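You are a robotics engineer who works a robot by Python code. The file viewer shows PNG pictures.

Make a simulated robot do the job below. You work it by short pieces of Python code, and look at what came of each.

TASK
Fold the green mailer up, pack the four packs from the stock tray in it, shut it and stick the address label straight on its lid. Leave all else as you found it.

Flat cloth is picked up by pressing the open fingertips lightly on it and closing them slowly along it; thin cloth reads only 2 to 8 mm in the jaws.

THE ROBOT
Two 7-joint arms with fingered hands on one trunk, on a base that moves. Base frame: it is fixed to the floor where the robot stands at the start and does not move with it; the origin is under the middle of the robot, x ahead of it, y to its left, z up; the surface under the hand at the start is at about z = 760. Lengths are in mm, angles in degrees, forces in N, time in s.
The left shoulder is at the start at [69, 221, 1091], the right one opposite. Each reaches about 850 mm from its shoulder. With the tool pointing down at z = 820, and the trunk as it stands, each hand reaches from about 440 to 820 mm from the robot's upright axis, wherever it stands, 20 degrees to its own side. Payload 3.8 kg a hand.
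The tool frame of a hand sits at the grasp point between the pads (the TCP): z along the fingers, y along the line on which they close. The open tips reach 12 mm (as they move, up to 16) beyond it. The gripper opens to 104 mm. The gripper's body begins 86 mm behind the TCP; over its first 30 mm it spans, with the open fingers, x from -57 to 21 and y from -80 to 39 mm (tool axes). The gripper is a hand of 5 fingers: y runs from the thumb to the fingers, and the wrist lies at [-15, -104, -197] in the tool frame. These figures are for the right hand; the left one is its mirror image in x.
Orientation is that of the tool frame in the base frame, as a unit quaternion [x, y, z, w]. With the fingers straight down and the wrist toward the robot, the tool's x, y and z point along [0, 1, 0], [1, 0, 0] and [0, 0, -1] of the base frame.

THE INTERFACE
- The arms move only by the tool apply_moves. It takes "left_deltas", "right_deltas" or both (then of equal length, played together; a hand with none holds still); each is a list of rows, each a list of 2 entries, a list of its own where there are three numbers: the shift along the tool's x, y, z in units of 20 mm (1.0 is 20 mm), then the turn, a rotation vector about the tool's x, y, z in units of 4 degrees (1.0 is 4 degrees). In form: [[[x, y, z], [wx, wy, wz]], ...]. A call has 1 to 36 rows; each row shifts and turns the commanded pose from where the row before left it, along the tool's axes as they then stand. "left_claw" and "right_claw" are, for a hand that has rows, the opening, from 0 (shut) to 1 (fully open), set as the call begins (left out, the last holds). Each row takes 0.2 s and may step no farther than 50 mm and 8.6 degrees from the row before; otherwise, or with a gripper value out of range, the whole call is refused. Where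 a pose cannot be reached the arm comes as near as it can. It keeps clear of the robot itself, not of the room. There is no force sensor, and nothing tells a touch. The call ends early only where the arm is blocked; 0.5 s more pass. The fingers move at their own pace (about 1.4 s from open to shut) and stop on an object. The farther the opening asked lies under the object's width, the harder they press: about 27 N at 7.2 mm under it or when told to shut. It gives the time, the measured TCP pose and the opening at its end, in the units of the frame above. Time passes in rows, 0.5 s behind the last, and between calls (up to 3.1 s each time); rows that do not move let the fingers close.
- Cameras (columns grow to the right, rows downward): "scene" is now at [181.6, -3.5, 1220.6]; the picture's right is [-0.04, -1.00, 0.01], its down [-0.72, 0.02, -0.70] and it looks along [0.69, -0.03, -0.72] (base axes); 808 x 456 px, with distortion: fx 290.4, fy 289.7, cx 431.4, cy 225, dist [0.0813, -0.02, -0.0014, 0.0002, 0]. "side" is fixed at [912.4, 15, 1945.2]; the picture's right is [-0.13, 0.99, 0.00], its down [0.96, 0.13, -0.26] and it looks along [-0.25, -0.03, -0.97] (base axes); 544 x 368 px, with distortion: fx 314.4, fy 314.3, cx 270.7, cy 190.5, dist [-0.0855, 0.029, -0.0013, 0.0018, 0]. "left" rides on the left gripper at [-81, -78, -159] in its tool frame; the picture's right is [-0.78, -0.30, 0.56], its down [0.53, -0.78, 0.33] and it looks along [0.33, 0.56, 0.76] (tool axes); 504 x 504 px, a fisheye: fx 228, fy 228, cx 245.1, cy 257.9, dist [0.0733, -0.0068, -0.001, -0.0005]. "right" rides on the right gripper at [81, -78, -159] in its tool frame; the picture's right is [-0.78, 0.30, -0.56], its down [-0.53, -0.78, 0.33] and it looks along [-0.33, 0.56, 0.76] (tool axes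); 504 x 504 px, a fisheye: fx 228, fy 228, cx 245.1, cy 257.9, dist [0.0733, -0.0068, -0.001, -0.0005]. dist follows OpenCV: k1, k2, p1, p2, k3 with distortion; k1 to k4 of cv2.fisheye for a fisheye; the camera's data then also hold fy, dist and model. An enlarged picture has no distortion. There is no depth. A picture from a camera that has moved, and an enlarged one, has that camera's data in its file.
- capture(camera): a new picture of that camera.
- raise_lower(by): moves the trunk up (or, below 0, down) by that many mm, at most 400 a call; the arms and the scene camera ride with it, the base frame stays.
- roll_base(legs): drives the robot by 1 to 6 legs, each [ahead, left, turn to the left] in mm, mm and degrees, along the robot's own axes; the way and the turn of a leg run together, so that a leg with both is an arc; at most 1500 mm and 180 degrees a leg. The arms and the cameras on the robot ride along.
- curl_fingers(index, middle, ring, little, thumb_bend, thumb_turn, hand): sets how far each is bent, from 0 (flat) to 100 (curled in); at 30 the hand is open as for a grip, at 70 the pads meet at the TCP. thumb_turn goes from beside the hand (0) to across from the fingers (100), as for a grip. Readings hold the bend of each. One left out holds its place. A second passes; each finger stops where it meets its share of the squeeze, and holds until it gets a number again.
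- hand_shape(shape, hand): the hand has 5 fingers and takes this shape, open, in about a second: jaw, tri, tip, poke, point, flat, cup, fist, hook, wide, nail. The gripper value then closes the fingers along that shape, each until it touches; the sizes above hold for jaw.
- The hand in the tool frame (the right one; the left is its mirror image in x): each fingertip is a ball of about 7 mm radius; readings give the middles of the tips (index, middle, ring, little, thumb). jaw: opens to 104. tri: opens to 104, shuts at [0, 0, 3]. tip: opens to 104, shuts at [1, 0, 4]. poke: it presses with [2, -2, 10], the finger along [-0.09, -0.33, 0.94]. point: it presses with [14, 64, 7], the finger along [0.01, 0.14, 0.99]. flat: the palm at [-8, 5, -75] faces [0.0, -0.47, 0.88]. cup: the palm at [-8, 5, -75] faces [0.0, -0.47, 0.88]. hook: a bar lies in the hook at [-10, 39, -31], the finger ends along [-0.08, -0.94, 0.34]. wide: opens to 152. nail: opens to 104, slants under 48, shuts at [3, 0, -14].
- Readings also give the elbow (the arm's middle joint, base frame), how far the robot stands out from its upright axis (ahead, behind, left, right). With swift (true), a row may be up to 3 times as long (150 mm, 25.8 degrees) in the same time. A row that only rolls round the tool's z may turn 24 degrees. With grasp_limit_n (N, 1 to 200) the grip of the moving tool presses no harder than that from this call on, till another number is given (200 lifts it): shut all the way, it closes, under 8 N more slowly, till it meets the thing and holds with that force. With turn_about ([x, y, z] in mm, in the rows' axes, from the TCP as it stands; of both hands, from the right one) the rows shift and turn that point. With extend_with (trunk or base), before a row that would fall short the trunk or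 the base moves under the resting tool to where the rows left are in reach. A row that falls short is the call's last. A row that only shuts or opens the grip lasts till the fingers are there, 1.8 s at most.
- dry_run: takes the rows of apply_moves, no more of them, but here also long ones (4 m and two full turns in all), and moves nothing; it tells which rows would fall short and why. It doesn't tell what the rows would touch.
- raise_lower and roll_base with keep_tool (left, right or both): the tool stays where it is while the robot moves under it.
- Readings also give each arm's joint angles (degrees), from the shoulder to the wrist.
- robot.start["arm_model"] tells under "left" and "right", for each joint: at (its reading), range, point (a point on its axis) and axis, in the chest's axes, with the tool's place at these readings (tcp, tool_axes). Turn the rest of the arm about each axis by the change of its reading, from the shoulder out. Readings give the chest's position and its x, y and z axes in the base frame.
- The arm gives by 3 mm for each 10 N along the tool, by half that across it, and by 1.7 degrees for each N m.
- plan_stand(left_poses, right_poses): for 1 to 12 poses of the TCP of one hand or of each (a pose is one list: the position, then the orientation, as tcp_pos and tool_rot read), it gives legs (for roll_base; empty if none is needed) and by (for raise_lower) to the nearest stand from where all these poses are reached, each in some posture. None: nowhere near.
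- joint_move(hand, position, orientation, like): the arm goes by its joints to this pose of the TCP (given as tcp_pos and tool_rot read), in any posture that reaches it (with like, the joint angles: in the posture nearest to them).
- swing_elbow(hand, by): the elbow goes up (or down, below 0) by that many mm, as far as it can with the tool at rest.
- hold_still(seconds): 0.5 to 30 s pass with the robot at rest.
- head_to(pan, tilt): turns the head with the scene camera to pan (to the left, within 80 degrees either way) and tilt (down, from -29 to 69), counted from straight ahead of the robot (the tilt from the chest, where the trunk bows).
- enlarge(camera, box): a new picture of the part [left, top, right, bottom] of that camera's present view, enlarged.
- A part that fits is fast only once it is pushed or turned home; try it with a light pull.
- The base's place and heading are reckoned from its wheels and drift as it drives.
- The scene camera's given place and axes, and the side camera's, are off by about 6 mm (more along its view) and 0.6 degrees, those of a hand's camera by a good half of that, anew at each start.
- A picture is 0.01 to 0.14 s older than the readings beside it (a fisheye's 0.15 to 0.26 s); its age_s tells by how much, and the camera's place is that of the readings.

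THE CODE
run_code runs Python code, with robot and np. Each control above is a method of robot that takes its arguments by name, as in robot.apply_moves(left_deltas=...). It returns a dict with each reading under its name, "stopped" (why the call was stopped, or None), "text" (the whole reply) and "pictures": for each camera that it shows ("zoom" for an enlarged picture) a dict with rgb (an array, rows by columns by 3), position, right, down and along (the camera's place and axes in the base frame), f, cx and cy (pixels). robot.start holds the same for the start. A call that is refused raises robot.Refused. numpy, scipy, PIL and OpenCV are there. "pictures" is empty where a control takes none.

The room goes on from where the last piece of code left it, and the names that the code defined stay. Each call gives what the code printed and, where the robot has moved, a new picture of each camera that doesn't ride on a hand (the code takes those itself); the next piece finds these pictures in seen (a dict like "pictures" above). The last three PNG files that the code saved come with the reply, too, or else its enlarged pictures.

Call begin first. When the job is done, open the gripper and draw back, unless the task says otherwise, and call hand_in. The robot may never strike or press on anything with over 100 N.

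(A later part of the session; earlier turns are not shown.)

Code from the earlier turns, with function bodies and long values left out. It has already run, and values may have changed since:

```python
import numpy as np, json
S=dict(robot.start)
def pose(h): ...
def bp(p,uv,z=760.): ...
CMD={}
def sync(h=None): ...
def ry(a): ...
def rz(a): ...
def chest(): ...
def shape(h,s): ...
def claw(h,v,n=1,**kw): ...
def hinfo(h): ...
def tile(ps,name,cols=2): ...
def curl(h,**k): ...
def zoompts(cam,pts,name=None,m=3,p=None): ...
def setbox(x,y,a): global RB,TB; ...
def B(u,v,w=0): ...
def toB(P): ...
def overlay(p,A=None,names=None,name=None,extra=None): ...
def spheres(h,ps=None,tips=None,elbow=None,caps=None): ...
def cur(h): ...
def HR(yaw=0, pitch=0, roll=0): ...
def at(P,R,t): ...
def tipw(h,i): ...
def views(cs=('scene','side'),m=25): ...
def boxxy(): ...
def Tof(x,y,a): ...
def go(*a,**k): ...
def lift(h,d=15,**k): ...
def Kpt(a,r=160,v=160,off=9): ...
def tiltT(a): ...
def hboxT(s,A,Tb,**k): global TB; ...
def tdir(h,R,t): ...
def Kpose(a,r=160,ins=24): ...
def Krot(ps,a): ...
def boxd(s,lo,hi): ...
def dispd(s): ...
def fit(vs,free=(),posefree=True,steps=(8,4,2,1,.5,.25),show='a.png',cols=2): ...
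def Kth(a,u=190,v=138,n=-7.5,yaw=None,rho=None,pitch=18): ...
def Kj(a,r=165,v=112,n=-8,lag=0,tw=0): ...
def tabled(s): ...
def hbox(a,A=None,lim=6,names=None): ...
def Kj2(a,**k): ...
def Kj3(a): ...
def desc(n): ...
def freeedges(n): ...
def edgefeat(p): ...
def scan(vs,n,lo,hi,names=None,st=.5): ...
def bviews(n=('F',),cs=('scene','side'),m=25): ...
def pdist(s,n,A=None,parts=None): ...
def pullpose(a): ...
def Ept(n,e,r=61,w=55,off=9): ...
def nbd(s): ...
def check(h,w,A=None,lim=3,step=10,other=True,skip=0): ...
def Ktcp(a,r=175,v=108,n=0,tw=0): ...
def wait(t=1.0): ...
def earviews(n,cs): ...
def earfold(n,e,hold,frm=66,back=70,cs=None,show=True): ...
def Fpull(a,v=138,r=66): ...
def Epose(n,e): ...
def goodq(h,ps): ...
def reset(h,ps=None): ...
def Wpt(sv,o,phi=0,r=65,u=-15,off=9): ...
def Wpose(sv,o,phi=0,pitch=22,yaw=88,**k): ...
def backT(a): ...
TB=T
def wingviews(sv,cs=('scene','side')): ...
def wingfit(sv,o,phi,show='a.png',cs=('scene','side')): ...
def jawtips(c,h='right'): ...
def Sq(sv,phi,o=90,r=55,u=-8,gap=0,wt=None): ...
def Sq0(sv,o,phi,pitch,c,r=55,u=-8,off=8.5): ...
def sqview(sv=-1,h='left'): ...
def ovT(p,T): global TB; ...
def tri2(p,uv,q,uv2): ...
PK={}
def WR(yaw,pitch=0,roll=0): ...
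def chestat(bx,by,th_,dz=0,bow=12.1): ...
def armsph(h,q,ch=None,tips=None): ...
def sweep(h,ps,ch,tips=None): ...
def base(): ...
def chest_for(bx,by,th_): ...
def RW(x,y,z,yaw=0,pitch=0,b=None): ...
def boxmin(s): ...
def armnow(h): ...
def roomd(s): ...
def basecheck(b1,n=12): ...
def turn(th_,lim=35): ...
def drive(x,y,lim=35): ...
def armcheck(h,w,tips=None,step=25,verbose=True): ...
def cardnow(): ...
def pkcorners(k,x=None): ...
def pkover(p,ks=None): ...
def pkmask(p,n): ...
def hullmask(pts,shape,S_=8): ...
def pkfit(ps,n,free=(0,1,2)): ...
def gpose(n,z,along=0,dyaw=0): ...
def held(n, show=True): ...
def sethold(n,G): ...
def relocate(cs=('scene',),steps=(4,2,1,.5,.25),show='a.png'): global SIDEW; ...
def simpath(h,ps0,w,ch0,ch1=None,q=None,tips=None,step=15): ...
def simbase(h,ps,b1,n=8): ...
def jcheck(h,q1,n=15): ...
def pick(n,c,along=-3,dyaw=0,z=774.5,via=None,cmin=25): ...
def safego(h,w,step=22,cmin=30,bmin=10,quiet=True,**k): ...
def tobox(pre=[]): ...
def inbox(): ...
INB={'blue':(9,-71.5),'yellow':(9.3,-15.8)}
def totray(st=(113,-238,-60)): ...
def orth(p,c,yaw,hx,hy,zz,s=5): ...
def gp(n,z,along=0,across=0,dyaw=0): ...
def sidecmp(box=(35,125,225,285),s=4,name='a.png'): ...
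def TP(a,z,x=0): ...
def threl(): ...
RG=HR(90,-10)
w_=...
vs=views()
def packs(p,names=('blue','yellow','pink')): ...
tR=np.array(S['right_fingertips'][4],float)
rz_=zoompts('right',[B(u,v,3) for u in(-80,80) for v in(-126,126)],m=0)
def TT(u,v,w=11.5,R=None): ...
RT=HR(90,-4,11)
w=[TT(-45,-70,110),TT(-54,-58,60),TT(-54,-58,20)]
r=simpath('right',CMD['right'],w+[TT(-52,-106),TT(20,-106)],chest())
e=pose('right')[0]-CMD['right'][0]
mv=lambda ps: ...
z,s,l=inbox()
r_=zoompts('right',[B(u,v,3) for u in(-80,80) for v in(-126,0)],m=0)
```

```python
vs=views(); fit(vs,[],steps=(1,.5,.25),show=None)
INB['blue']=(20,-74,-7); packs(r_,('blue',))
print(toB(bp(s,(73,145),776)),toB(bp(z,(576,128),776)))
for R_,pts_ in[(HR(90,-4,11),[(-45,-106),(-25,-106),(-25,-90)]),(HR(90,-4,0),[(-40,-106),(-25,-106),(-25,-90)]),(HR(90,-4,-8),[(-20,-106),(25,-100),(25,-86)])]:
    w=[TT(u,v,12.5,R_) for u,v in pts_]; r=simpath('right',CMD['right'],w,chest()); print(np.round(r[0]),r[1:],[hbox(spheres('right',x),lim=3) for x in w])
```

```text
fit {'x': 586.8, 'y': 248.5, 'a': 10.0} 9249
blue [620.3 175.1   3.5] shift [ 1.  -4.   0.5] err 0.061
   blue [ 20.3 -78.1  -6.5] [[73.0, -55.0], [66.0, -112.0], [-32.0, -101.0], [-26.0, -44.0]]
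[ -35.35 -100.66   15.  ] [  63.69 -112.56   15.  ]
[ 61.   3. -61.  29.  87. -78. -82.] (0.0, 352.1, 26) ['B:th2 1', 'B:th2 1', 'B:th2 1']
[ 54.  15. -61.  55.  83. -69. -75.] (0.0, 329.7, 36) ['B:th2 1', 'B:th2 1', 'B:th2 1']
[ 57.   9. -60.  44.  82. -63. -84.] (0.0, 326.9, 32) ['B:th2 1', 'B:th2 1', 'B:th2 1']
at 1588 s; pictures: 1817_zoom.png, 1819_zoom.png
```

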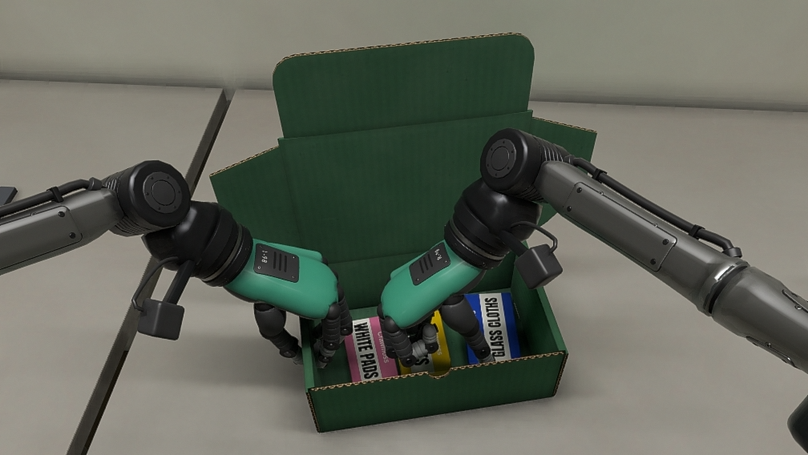

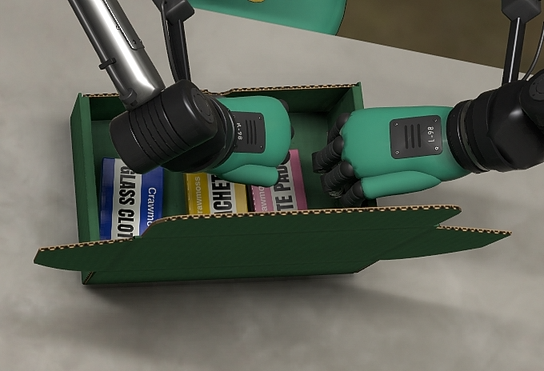

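```python
R0=HR(90,-4,3); R1=HR(90,-4,-4)
sync('right'); go(right=[TT(-46,-100,45,R0),TT(-46,-106,22,R0)],step=8); e=pose('right')[0]-CMD['right'][0]; mv=lambda ps:(ps[0]-e,ps[1])
go(right=[mv(TT(-46,-107.5,13,R0))],step=3); print(toB(tipw('right',4)).round(1))
go(right=[mv(TT(-23,-108,13,R0))],step=3); print(toB(tipw('right',4)).round(1))
go(right=[mv(TT(-20,-96,13,R0))],step=2.5); print(toB(tipw('right',4)).round(1))
go(right=[mv(TT(-18,-106,13,R0)),mv(TT(8,-107,13,R1))],step=3); print(toB(tipw('right',4)).round(1)); wait(.5)
z,s,l=inbox(); r_=zoompts('right',[B(u,v,3) for u in(-80,80) for v in(-126,0)],m=0); tile([z,s,l,r_],'a.png')
```

```text
right at [549.6 194.1 780.2] err [ 0.41 -1.48  0.62] aerr 0.3 w 65.9 q [53.3, 20.3, -61.9, 61.3, 84.7, -71.7, -72.0]
right at [550.6 194.8 771.4] err [ 1.56 -0.79  1.44] aerr 0.2 w 65.9 q [53.0, 19.3, -61.9, 59.1, 84.6, -71.1, -73.4]
[ -44.5 -105.7   13.7]
right at [573.7 199.4 771.2] err [1.92 0.31 1.24] aerr 0.3 w 65.9 q [56.1, 13.9, -61.2, 48.4, 85.2, -72.0, -78.3]
[ -22.6 -105.9   13.2]
right at [574.2 212.  770.2] err [1.55 0.57 0.24] aerr 0.2 w 65.9 q [56.5, 11.9, -61.3, 46.7, 84.7, -71.6, -78.0]
[-20.  -93.6  12.2]
right at [604.2 204.7 769.1] err [ 1.66 -0.83 -0.87] aerr 0.3 w 65.9 q [56.7, 12.1, -60.1, 45.5, 83.1, -66.7, -83.0]
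[   7.7 -106.3   11.3]
at 1599 s; pictures: scene, side, a.png
```

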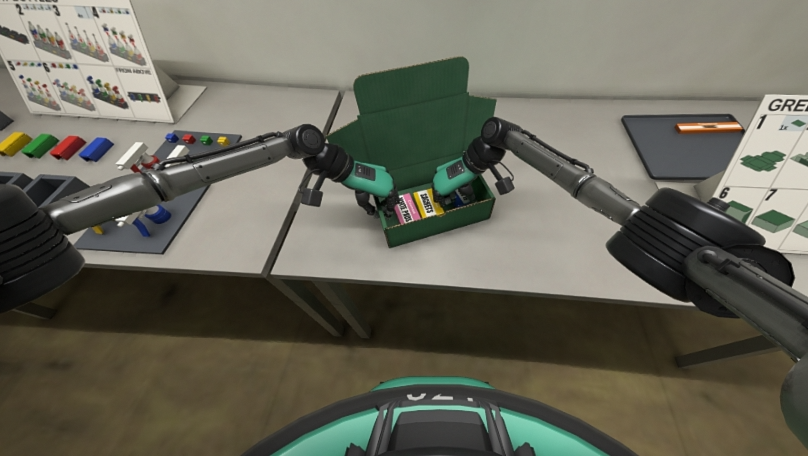

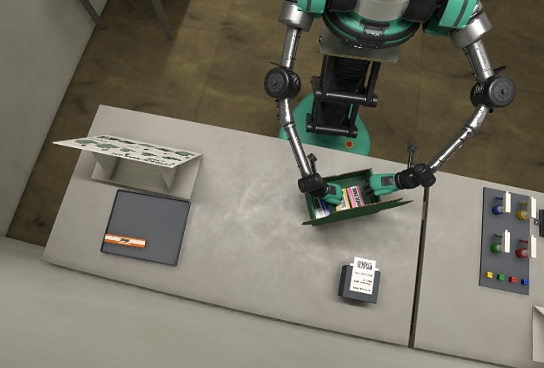

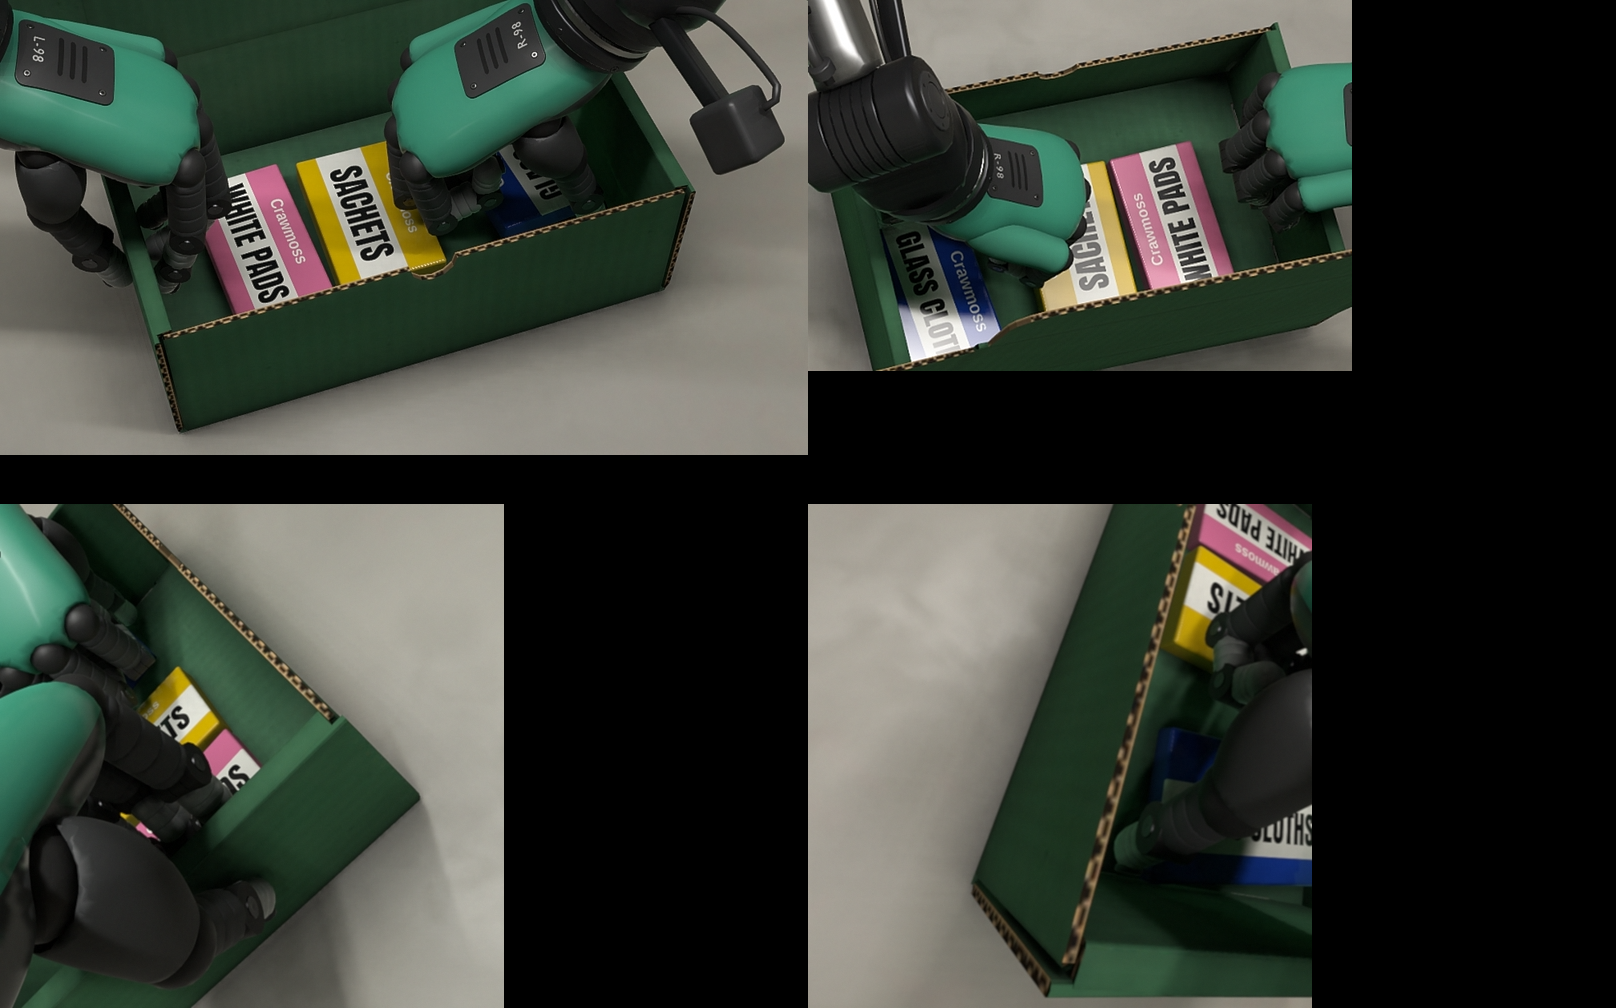

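```python
P,R=CMD['right']
go(right=[(P+[-6,0,0],R),(P+[-6,3,25],R)],step=4)
x,y,a=boxxy(); c=B(-15,123,0); T=Tof(c[0],c[1],a+11)@np.linalg.inv(Tof(c[0],c[1],a))@TB; setbox(T[0,3],T[1,3],a+11)
vs=views(); fit(vs,[],steps=(4,2,1,.5,.25),show=None)
print(hbox(cur('right'),lim=15))
w=[TT(-30,-95,100,HR(85,-4,0)),TT(-50,-110,170,HR(80,0,0))]; check('right',w,lim=4)
go(right=w,step=12); wait(.5)
vs=views(); fit(vs,[],steps=(2,1,.5,.25),show=None)
z,s,l=inbox(); r_=zoompts('right',[B(u,v,3) for u in(-80,80) for v in(-126,126)],m=0); tile([z,s,overlay(vs[0]),r_],'a.png')
INB['blue']=(26,-78,0); packs(r_,('blue',))
```

```text
right at [598.4 207.9 795.6] err [ 1.86 -0.63  0.63] aerr 0.3 w 65.8 q [57.3, 16.0, -61.7, 54.0, 83.7, -67.8, -77.3]
fit {'x': 603.7, 'y': 254.8, 'a': 18.6} 15355
FR:th2 13, IR:th2 9
check right hands 74.0 room 185.9 ikerr 0.0
right at [582.7 193.9 932.1] err [ 0.39 -0.55  0.3 ] aerr 0.6 w 65.8 q [63.5, 25.3, -56.3, 71.9, 90.3, -80.8, -62.9]
fit {'x': 603.7, 'y': 253.8, 'a': 18.1} 19250
blue [655.4 188.   26.1] shift [2.8 0.2 8. ] err 0.391
   blue [ 28.7 -78.6   8. ] [[74.0, -43.0], [82.0, -100.0], [-17.0, -114.0], [-24.0, -57.0]]
at 1604 s; pictures: scene, side, a.png
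```

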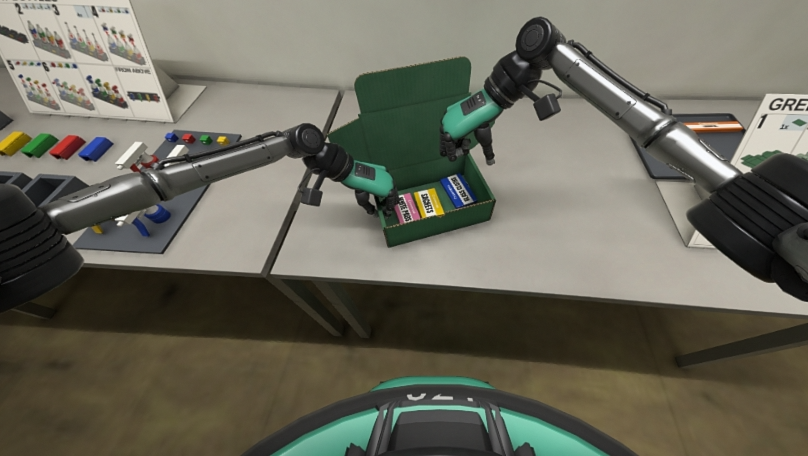

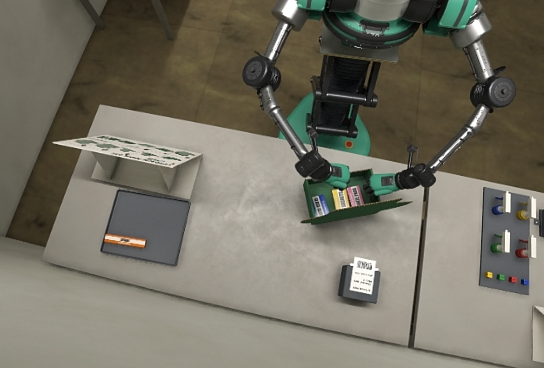

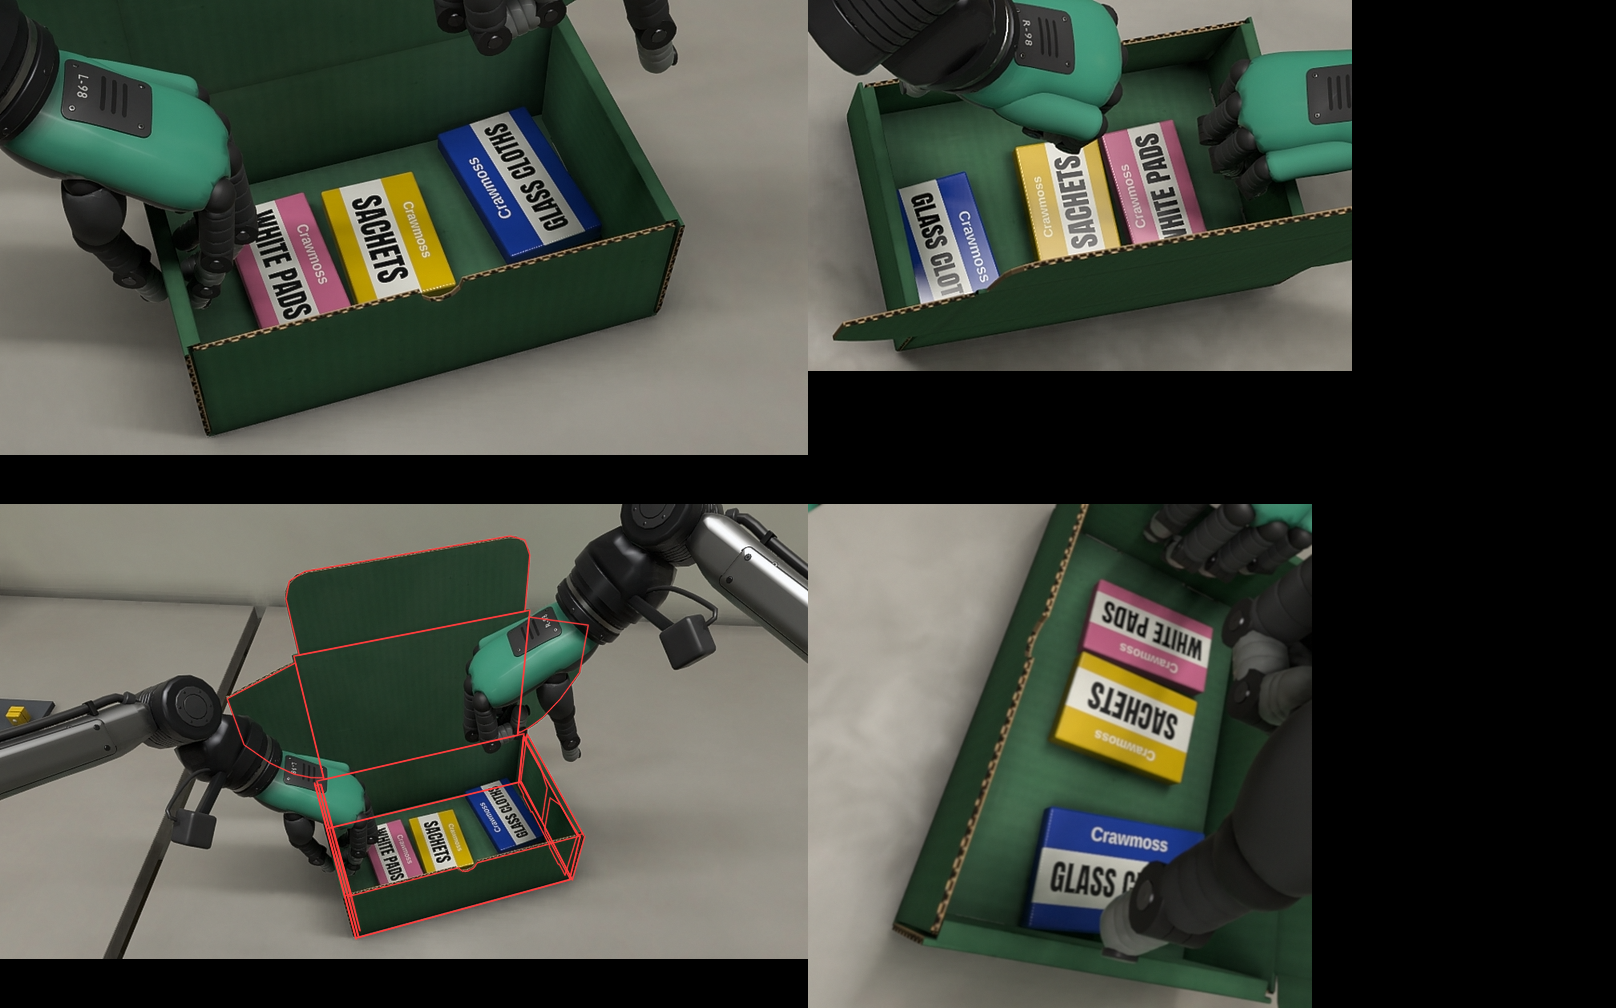

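```python
go(right=TT(-70,-150,200,HR(75,0,0)),step=15)
claw('left',0,n=3,grasp_limit_n=200); wait(1.5); hinfo('left')
vs=views(); fit(vs,[],steps=(8,4,2,1,.5,.25),show=None)
P,R=CMD['left']; T0=TB.copy()
go(left=(P,rz(-8)@R),astep=1); wait(1)
c=P; T=Tof(c[0],c[1],-8)@np.linalg.inv(Tof(c[0],c[1],0))@TB; setbox(T[0,3],T[1,3],boxxy()[2]-8)
vs=views(); fit(vs,[],steps=(8,4,2,1,.5,.25),show='a.png'); print(toB(pose('left')[0]))
```

```text
right at [581.3 149.4 962.8] err [ 0.87 -0.52  1.  ] aerr 0.3 w 65.8 q [62.7, 32.9, -52.7, 79.0, 91.4, -81.8, -57.3]
left jaw w 0.0 bend [70.0, 70.0, 71.0, 72.0, 66.0, 100.0] tips [[-6.3, 6.1, 3.6], [11.4, 5.9, 3.7], [26.6, 3.9, -1.0], [42.1, 3.3, -12.5], [0.0, -11.3, 2.8]]
fit {'x': 588.7, 'y': 249.1, 'a': 11.1} 18361
left at [552.  364.  812.3] err [ 0.76 -0.57  1.3 ] aerr 0.3 w 0.0 q [63.8, 39.6, -80.5, 74.6, 106.7, -57.6, -71.6]
fit {'x': 585.8, 'y': 247.7, 'a': 8.9} 18771
[-15.22 119.89  51.4 ]
at 1611 s; pictures: scene, side, a.png
```

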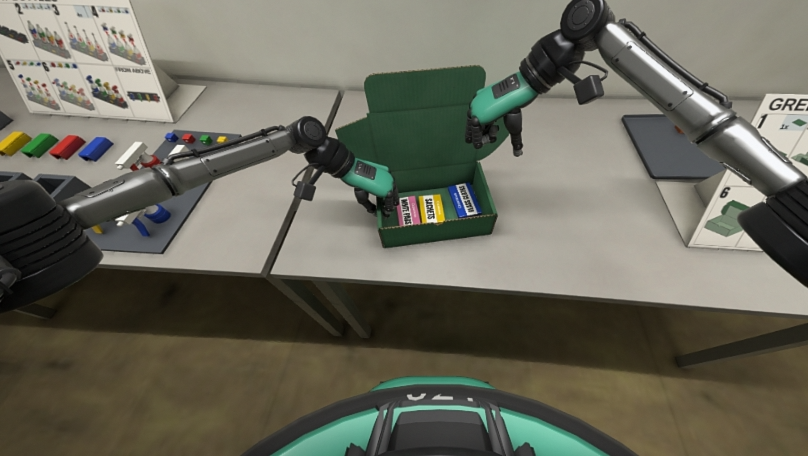

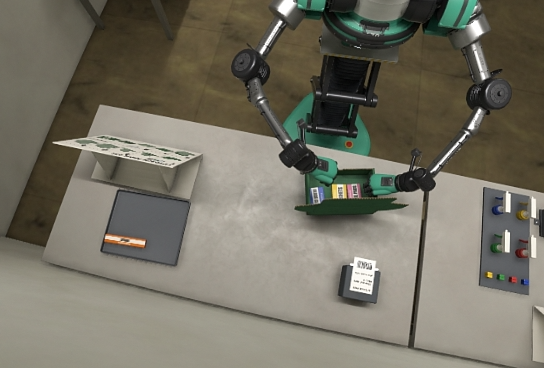

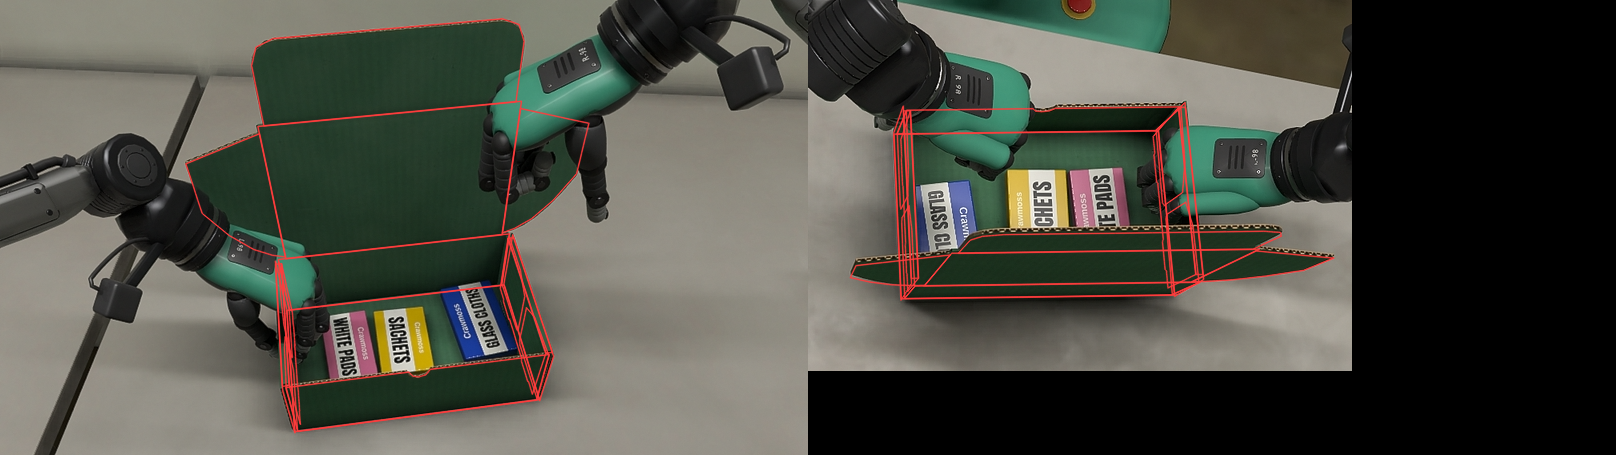

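```python
claw('left',0,n=2,grasp_limit_n=14)
z,s,l=inbox(); INB['blue']=(27,-85,5); packs(z,('blue',))
R2=HR(90,-6,-12); u0,v0=20,INB['blue'][1]
w=[TT(-20,-110,150,HR(88,-4,-6)),TT(u0,v0,100,R2),TT(u0,v0,32,R2)]
check('right',w+[TT(u0,v0,22,R2),TT(u0-16,v0+28,22,R2)],lim=8)
r=simpath('right',CMD['right'],w+[TT(u0,v0,21,R2),TT(u0-16,v0+28,21,R2)],chest()); print(np.round(r[0]),r[1:]); assert r[1]<1
sync('right'); go(right=w,step=12); e=pose('right')[0]-CMD['right'][0]; mv=lambda ps:(ps[0]-e,ps[1]); print(toB(tipw('right',4)).round(1))
for w_ in(25,23,21,19.5):
    go(right=mv(TT(u0,v0,w_,R2)),step=2,quiet=True); t=toB(tipw('right',4)); print(w_,t.round(1),(pose('right')[0]-CMD['right'][0]-e).round(1))
    if t[2]-w_>2.: break
go(right=mv(TT(u0-5,v0+12,w_,R2)),step=2); print(toB(tipw('right',4)).round(1)); wait(.5)
z,s,l=inbox(); r_=zoompts('right',[B(u,v,3) for u in(-80,80) for v in(-126,0)],m=0); tile([z,s,l,r_],'a.png')
```

```text
blue [602.9 165.    8.4] shift [-22.8  -3.   -5.5] err 0.04
   blue [  4.1 -84.4  -0.5] [[54.0, -56.0], [54.0, -113.0], [-46.0, -112.0], [-45.0, -56.0]]
check right hands 27.5 room 174.8 ikerr 0.0
[ 53.  15. -64.  62.  74. -58. -70.] (0.0, 308.5, 35)
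right at [609.6 227.5 786.9] err [-0.81  0.37 -0.69] aerr 0.3 w 65.8 q [54.9, 15.9, -62.3, 58.6, 76.9, -59.6, -74.7]
[ 17.8 -82.7  30.1]
25 [ 18.6 -81.3  24.4] [-0.   2.   0.5]
23 [ 19.2 -82.7  22. ] [0.7 0.6 0. ]
21 [ 18.4 -84.2  20.7] [-0.4  0.1  0.3]
19.5 [ 19.  -84.2  21.2] [0.1 0.2 2.3]
right at [602.1 239.  777.7] err [-2.32  1.15  1.92] aerr 0.3 w 66.4 q [54.0, 14.7, -62.8, 58.4, 75.6, -58.4, -73.9]
[ 14.2 -70.9  21.2]
at 1621 s; pictures: scene, side, a.png
```

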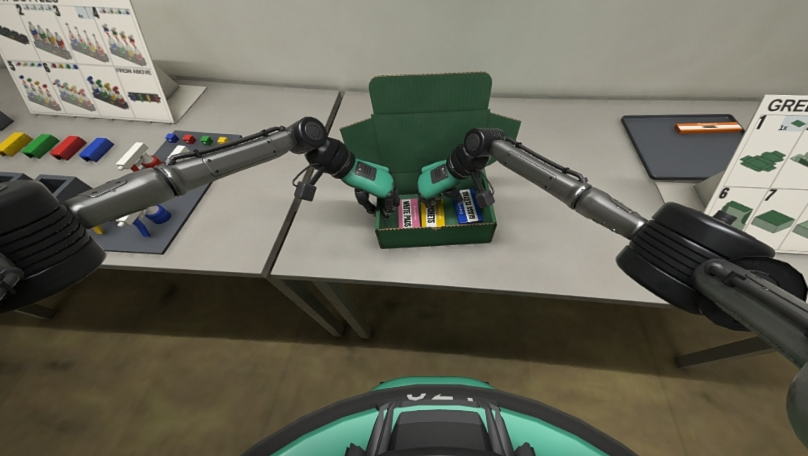

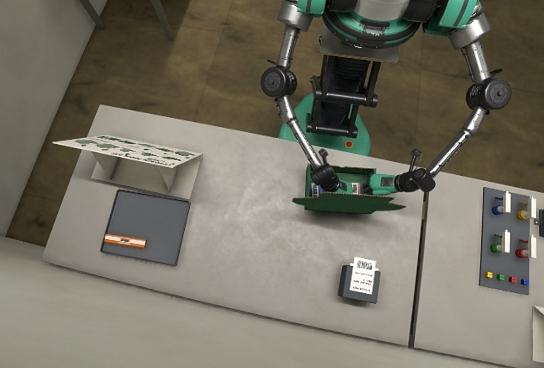

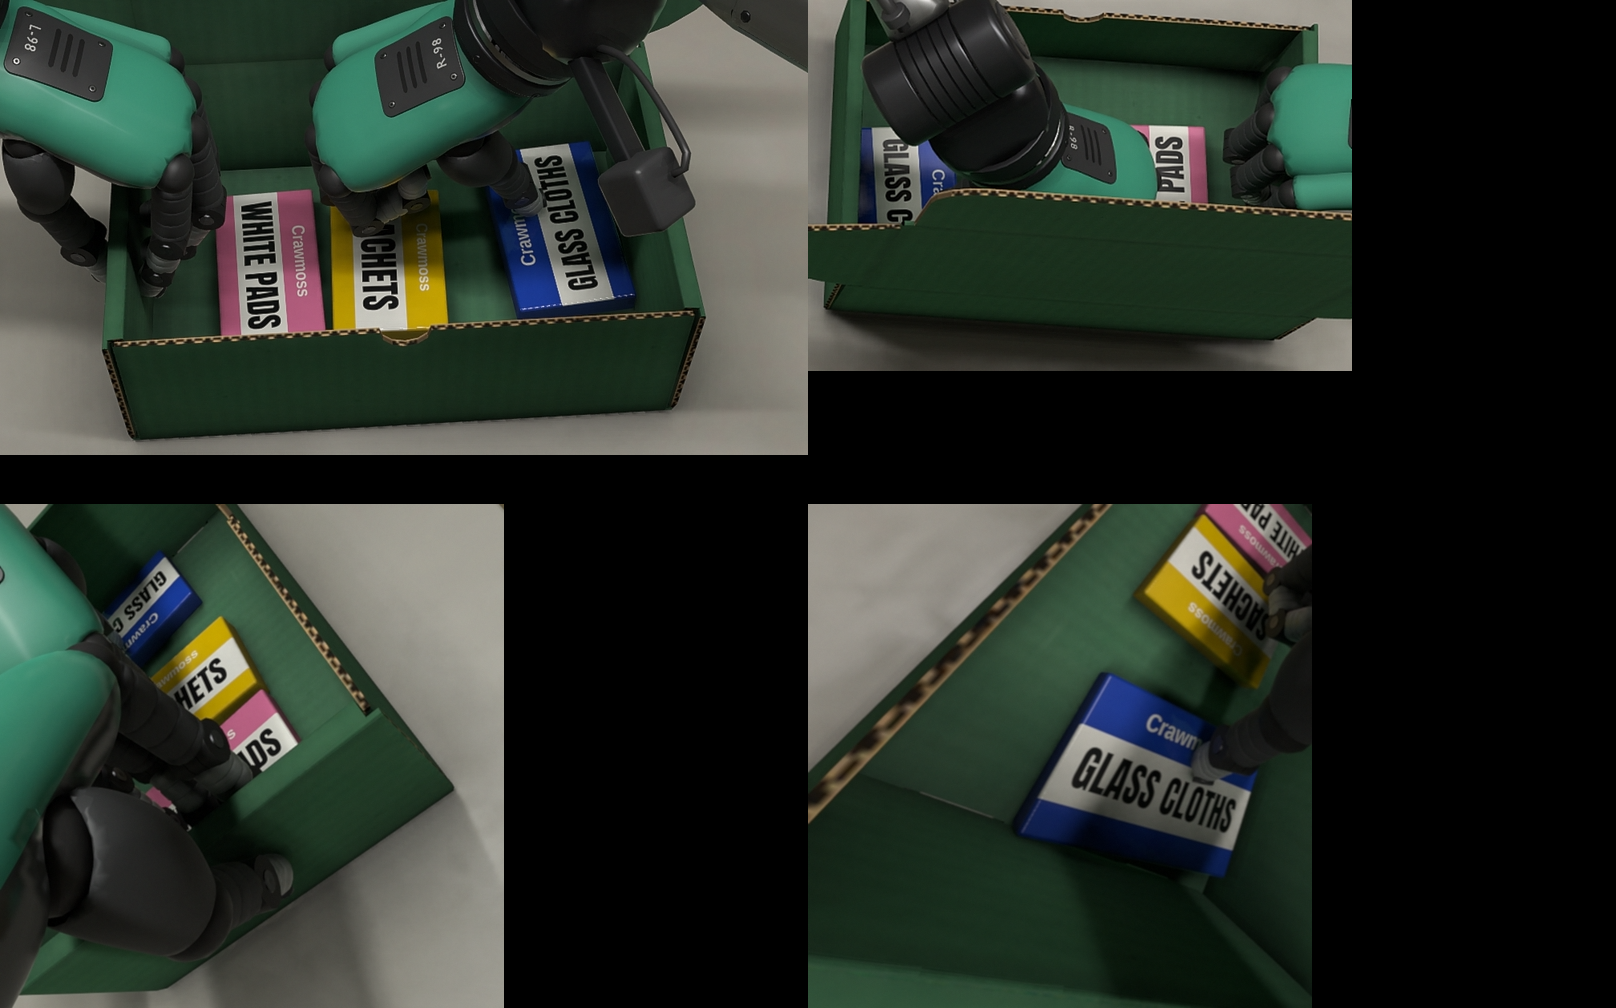

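```python
P,R=CMD['right']; go(right=[(P+[0,0,20],R),TT(-35,-95,130,HR(88,-4,-6))],step=10); wait(.5)
c=pose('left')[0]; T=Tof(c[0],c[1],-6)@np.linalg.inv(Tof(c[0],c[1],0))@TB; setbox(T[0,3],T[1,3],boxxy()[2]-6)
vs=views(); fit(vs,[],steps=(4,2,1,.5,.25),show=None)
z,s,l=inbox(); INB['blue']=(27,-85,5); packs(z,('blue',)); tile([pkover(z,[PK['blue']]),overlay(vs[1])],'a.png')
```

```text
right at [559.4 208.5 888.2] err [0.39 0.04 0.6 ] aerr 0.5 w 66.3 q [57.2, 28.8, -59.8, 83.9, 80.5, -71.2, -56.6]
fit {'x': 575.2, 'y': 245.8, 'a': 4.0} 14698
blue [608.1 166.9   6. ] shift [ 0.  4. -3.] err 0.215
   blue [ 27.3 -81.    2. ] [[76.0, -51.0], [78.0, -108.0], [-21.0, -111.0], [-23.0, -54.0]]
at 1625 s; pictures: scene, side, a.png
```

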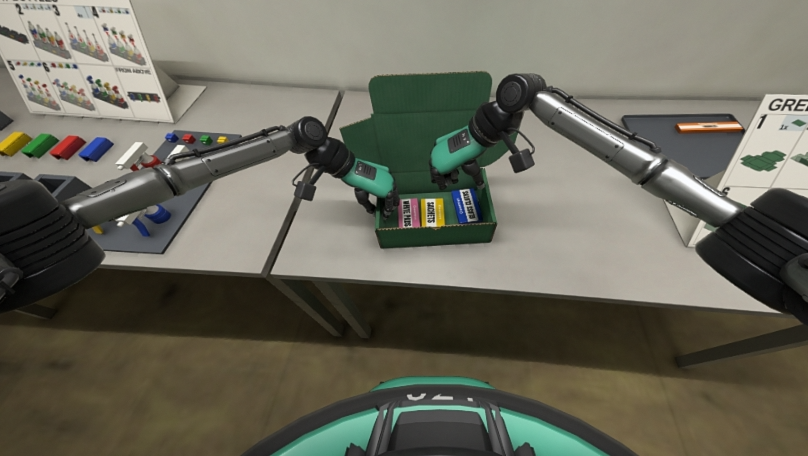

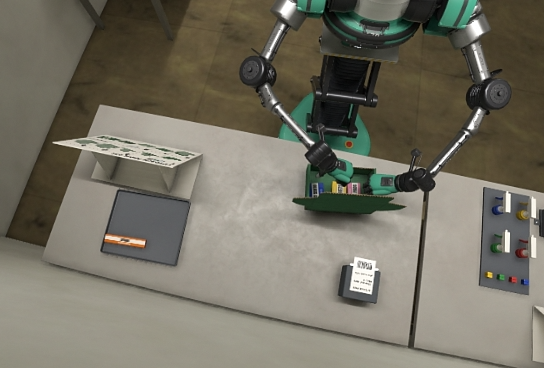

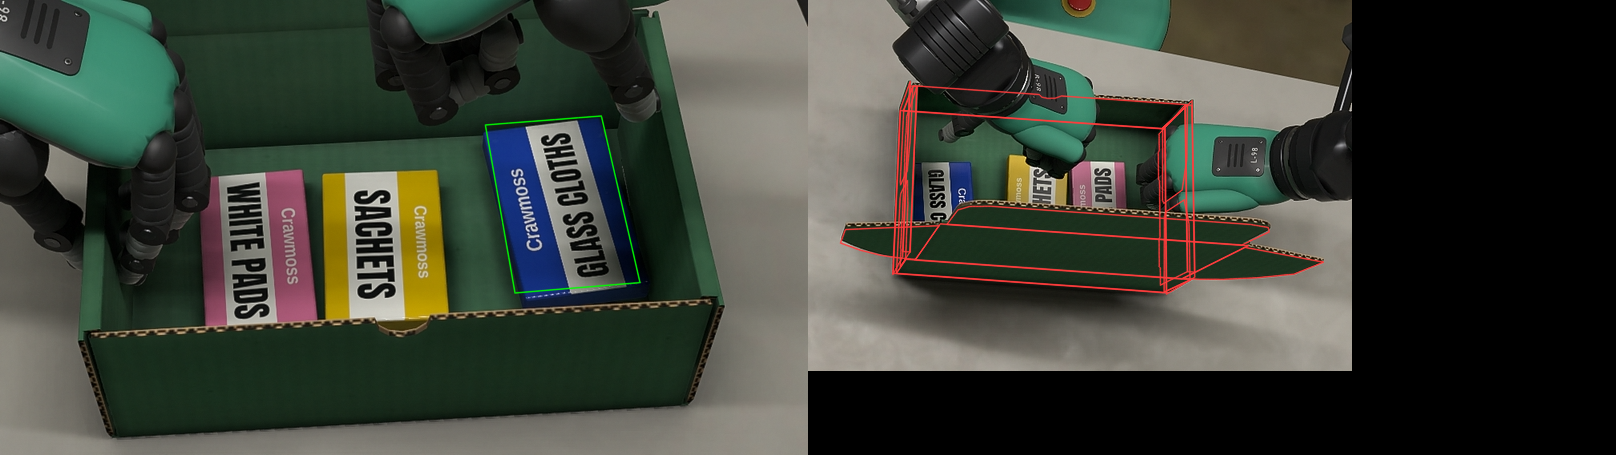

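```python
c1=toB(bp(z,(525,299),776)); c2=toB(bp(z,(647,287),776)); c3=toB(bp(z,(486,126),776)); print(c1.round(1),c2.round(1),c3.round(1))
R3=HR(90,-8,-2); uc=c1[0]+1-7.5; vc=c1[1]-11
w=[TT(uc-10,vc,80,R3),TT(uc-10,vc,22,R3)]
path=[TT(uc-10,vc,12.5,R3),TT(uc+2,vc,12.5,R3),TT(uc+9,vc+26,12.5,R3)]
check('right',w+path,lim=5)
sync('right'); go(right=w,step=10); e=pose('right')[0]-CMD['right'][0]; mv=lambda ps:(ps[0]-e,ps[1])
go(right=[mv(p) for p in path],step=2); print(toB(tipw('right',4)).round(1))
go(right=[mv(TT(uc-4,vc+24,13,R3)),TT(uc-6,vc,60,R3),TT(-40,-100,135,HR(88,-4,-6))],step=8); wait(.5)
vs=views(); fit(vs,[],steps=(4,2,1,.5,.25),show=None)
z,s,l=inbox(); tile([z,s],'a.png')
```

```text
[-27.2 -58.6  15. ] [ -24.3 -114.1   15. ] [ 75.  -51.3  15. ]
   13 / 19 B:th2 1
check right hands 18.1 room 211.3 ikerr 0.0
right at [531.5 234.  773.8] err [-1.03  0.7  -1.58] aerr 0.6 w 66.3 q [50.3, 21.4, -65.3, 73.3, 73.2, -63.5, -55.4]
right at [549.3 260.8 766.1] err [-1.4   0.93 -1.35] aerr 0.7 w 66.3 q [53.2, 14.2, -67.0, 62.8, 74.3, -61.9, -58.1]
[-25.7 -42.8  11.4]
right at [540.2 203.6 889.9] err [-0.32 -0.09 -2.7 ] aerr 0.5 w 66.3 q [55.3, 33.3, -60.0, 91.4, 78.7, -68.8, -48.2]
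fit {'x': 577.7, 'y': 246.6, 'a': 5.5} 15939
at 1638 s; pictures: scene, side, a.png
```

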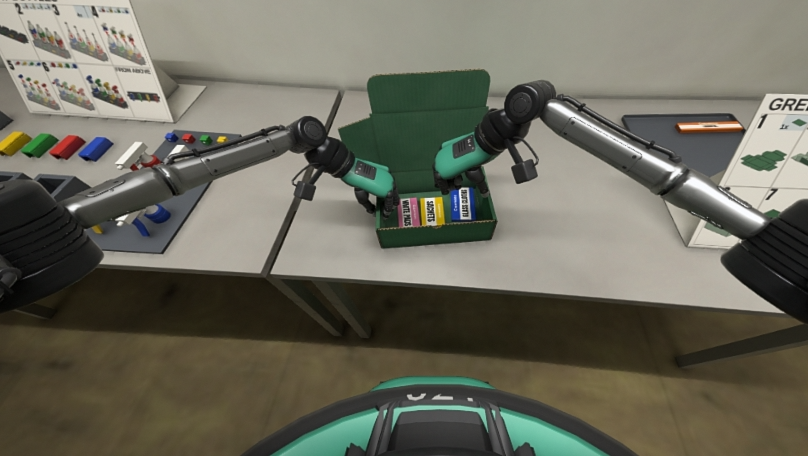

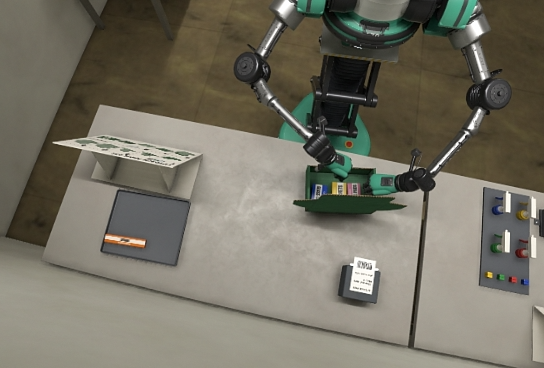

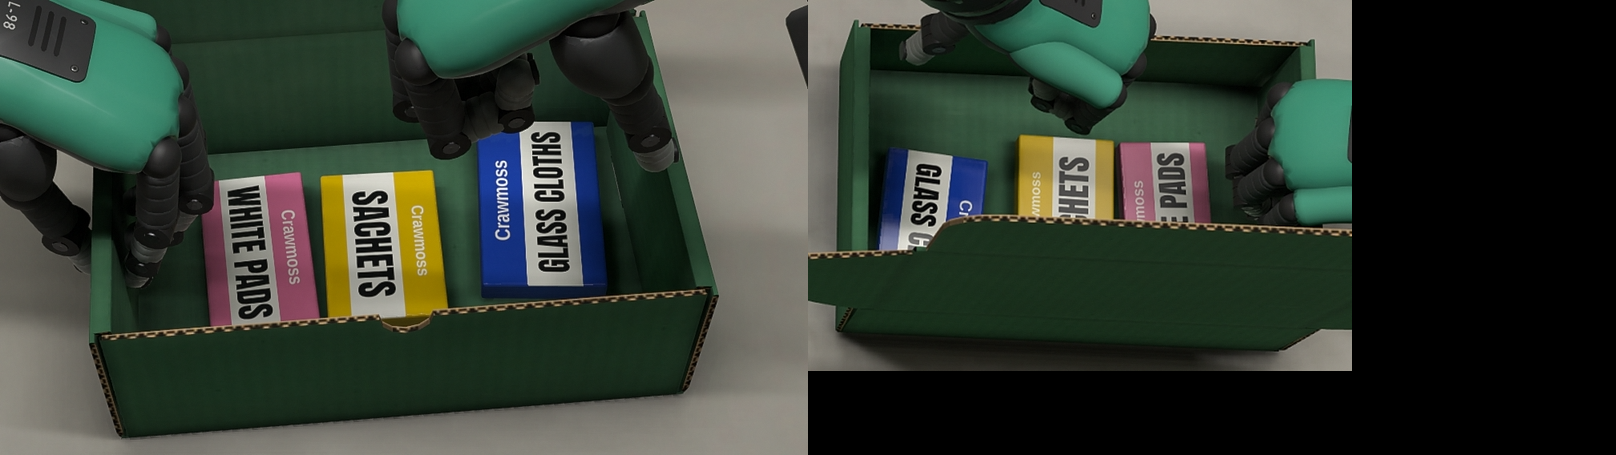

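```python
for uv in[(606,286),(594,121),(482,285)]: print(toB(bp(z,uv,776)).round(1))
for uv in[(82,149),(180,161)]: print('side',toB(bp(s,uv,776)).round(1))
for uv in[(434,170),(321,177)]: print('yel',toB(bp(z,uv,778)).round(1))
for pitch in(-4,4,10):
    R_=HR(90,pitch,-4); ps=TT(-15,-107,12.5,R_); sp=spheres('right',ps); C_=np.array([toB(x) for x in sp[1]]); m=np.array([n.startswith('th') for n in sp[0]])
    print(pitch,hbox(sp,lim=6),[(round(c[1]+r,0),round(c[2],0)) for c,r in zip(C_[m][-6:],sp[2][m][-6:])])
```

```text
[-26.4 -97.9  15. ]
[  73.1 -109.    15. ]
[-20.6 -41.1  15. ]
side [-26.  -98.2  15. ]
side [-21.4 -41.5  15. ]
yel [ 47.6 -26.1  17. ]
yel [48.3 28.8 17. ]
-4 B:th2 1, IR:th2 4, table:th2 5 [(np.float64(-89.0), np.float64(35.0)), (np.float64(-91.0), np.float64(31.0)), (np.float64(-93.0), np.float64(26.0)), (np.float64(-95.0), np.float64(21.0)), (np.float64(-97.0), np.float64(16.0)), (np.float64(-98.0), np.float64(12.0))]
4 B:th2 1, IR:th2 4, table:th2 5 [(np.float64(-93.0), np.float64(36.0)), (np.float64(-94.0), np.float64(31.0)), (np.float64(-95.0), np.float64(27.0)), (np.float64(-96.0), np.float64(22.0)), (np.float64(-97.0), np.float64(17.0)), (np.float64(-98.0), np.float64(12.0))]
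10 B:th2 1, IR:th2 4, IR:th0 5, IR:th1 6, table:th2 5 [(np.float64(-95.0), np.float64(37.0)), (np.float64(-96.0), np.float64(32.0)), (np.float64(-96.0), np.float64(27.0)), (np.float64(-97.0), np.float64(22.0)), (np.float64(-98.0), np.float64(17.0)), (np.float64(-98.0), np.float64(12.0))]
at 1638 s; pictures: none, as the robot has not moved
```

```python
R3=HR(90,-8,-2); uc=-22.3-7.5; vc=-52
sync('right'); go(right=[TT(uc-10,vc,80,R3),TT(uc-10,vc,22,R3)],step=10); e=pose('right')[0]-CMD['right'][0]; mv=lambda ps:(ps[0]-e,ps[1])
go(right=[mv(p) for p in[TT(uc-10,vc,13,R3),TT(uc+2,vc,13,R3),TT(uc+7,vc+13,13,R3)]],step=2); print(toB(tipw('right',4)).round(1))
go(right=[mv(TT(uc-4,vc+11,13,R3)),TT(uc-6,vc,60,R3),TT(-40,-100,135,HR(88,-4,-6))],step=8); wait(.5)
vs=views(); fit(vs,[],steps=(4,2,1,.5,.25),show=None)
z,s,l=inbox(); tile([z,s],'a.png')
```

```text
right at [539.3 250.7 777.3] err [ 1.72 -0.1   1.92] aerr 0.2 w 66.3 q [52.6, 17.8, -66.6, 69.4, 73.4, -64.0, -56.4]
right at [552.5 263.3 765.3] err [ 0.97 -2.16  0.85] aerr 0.2 w 65.5 q [53.5, 12.6, -66.4, 61.1, 73.5, -62.9, -59.6]
[-25.7 -40.1  11.5]
right at [544.8 202.  893.8] err [ 0.67 -1.54  1.2 ] aerr 0.5 w 65.5 q [55.4, 32.4, -59.0, 90.5, 78.3, -70.2, -49.7]
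fit {'x': 578.9, 'y': 246.6, 'a': 6.0} 15872
at 1650 s; pictures: scene, side, a.png
```

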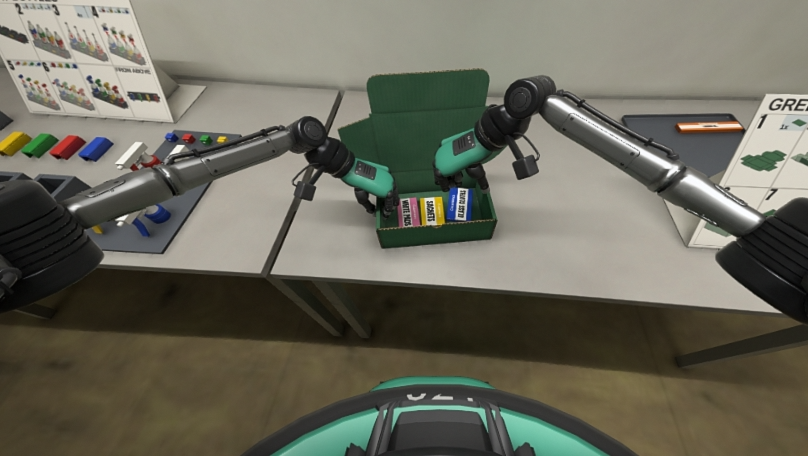

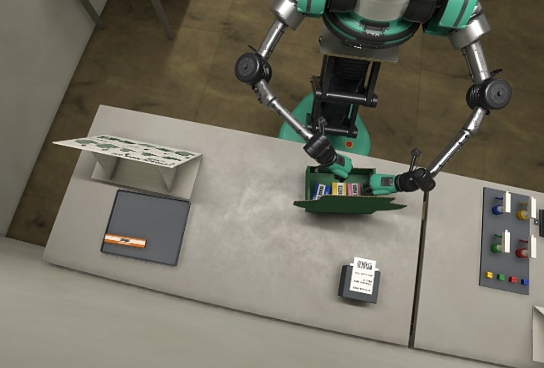

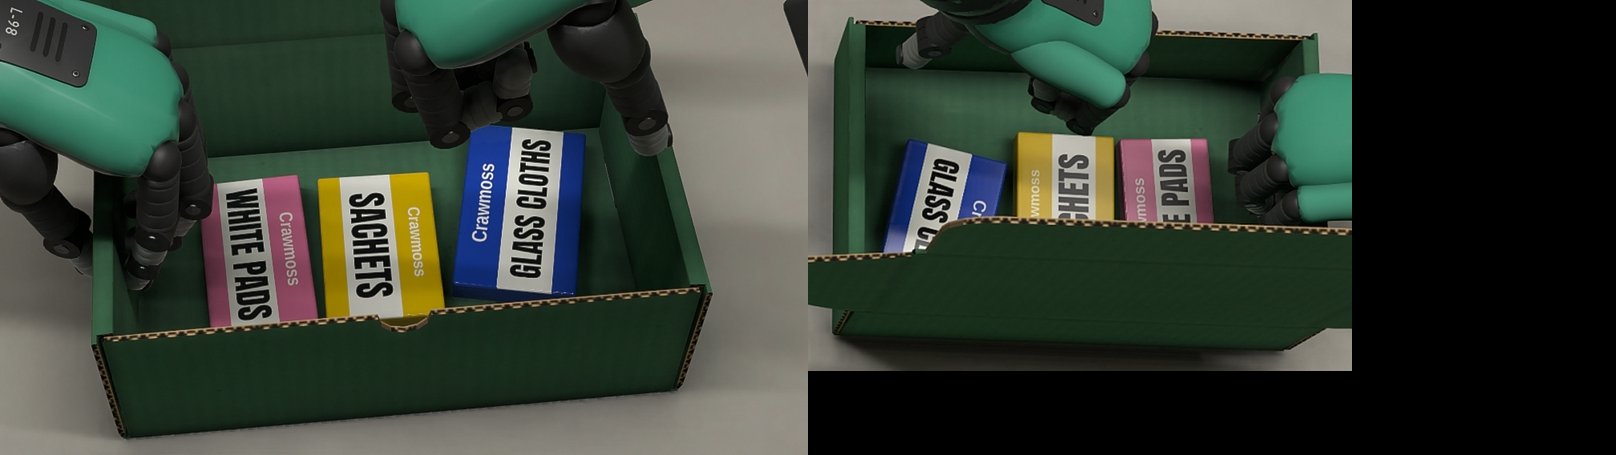

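```python
print(toB(bp(z,(577,292),776)).round(1),toB(bp(z,(585,133),776)).round(1))
R4=HR(90,2,-10)
w=[TT(-10,-104,110,R4),TT(14,-105,60,R4),TT(14,-106,27,R4)]; path=[TT(14,-106.5,13,R4),TT(17,-103,13,R4),TT(15,-90,13,R4)]
check('right',w+path,lim=2); r=simpath('right',CMD['right'],w+path,chest()); print(np.round(r[0]),r[1:]); assert r[1]<1
sync('right'); go(right=w,step=8); t=toB(tipw('right',4)); print(t.round(1)); e=pose('right')[0]-CMD['right'][0]; mv=lambda ps:(ps[0]-e,ps[1])
go(right=mv(path[0]),step=2); t=toB(tipw('right',4)); print(t.round(1))
if t[2]<15:
    go(right=[mv(p) for p in path[1:]],step=2); print(toB(tipw('right',4)).round(1))
go(right=[mv(TT(14,-98,14,R4)),TT(10,-98,60,R4),TT(-40,-100,135,HR(88,-4,-6))],step=8); wait(.5)
vs=views(); fit(vs,[],steps=(4,2,1,.5,.25),show=None)
z,s,l=inbox(); tile([z,s],'a.png')
```

```text
[-29.4 -86.2  15. ] [  66.1 -106.7   15. ]
   15 / 19 B:th2 1
check right hands 70.4 room 189.4 ikerr 0.0
[ 51.  19. -59.  60.  85. -58. -80.] (0.0, 309.4, 42)
right at [598.2 204.  791.5] err [1.07 1.31 0.63] aerr 0.6 w 65.5 q [51.0, 21.7, -57.5, 62.3, 85.6, -60.3, -79.7]
[  15.3 -103.3   26.6]
right at [595.9 202.5 775.2] err [-0.21  1.61 -1.03] aerr 0.6 w 65.5 q [49.9, 21.0, -57.3, 60.4, 85.6, -59.4, -81.8]
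[  12.9 -104.5   10.3]
right at [594.2 220.1 776.7] err [-1.18  2.69  0.47] aerr 0.6 w 65.6 q [50.3, 19.1, -57.9, 59.8, 84.4, -58.8, -80.3]
[ 13.3 -88.1  13.1]
right at [544.3 204.  891.9] err [-1.46  0.75 -0.7 ] aerr 0.4 w 65.6 q [55.9, 32.0, -59.6, 89.5, 79.5, -70.1, -51.4]
fit {'x': 578.4, 'y': 246.8, 'a': 5.7} 15330
at 1663 s; pictures: scene, side, a.png
```

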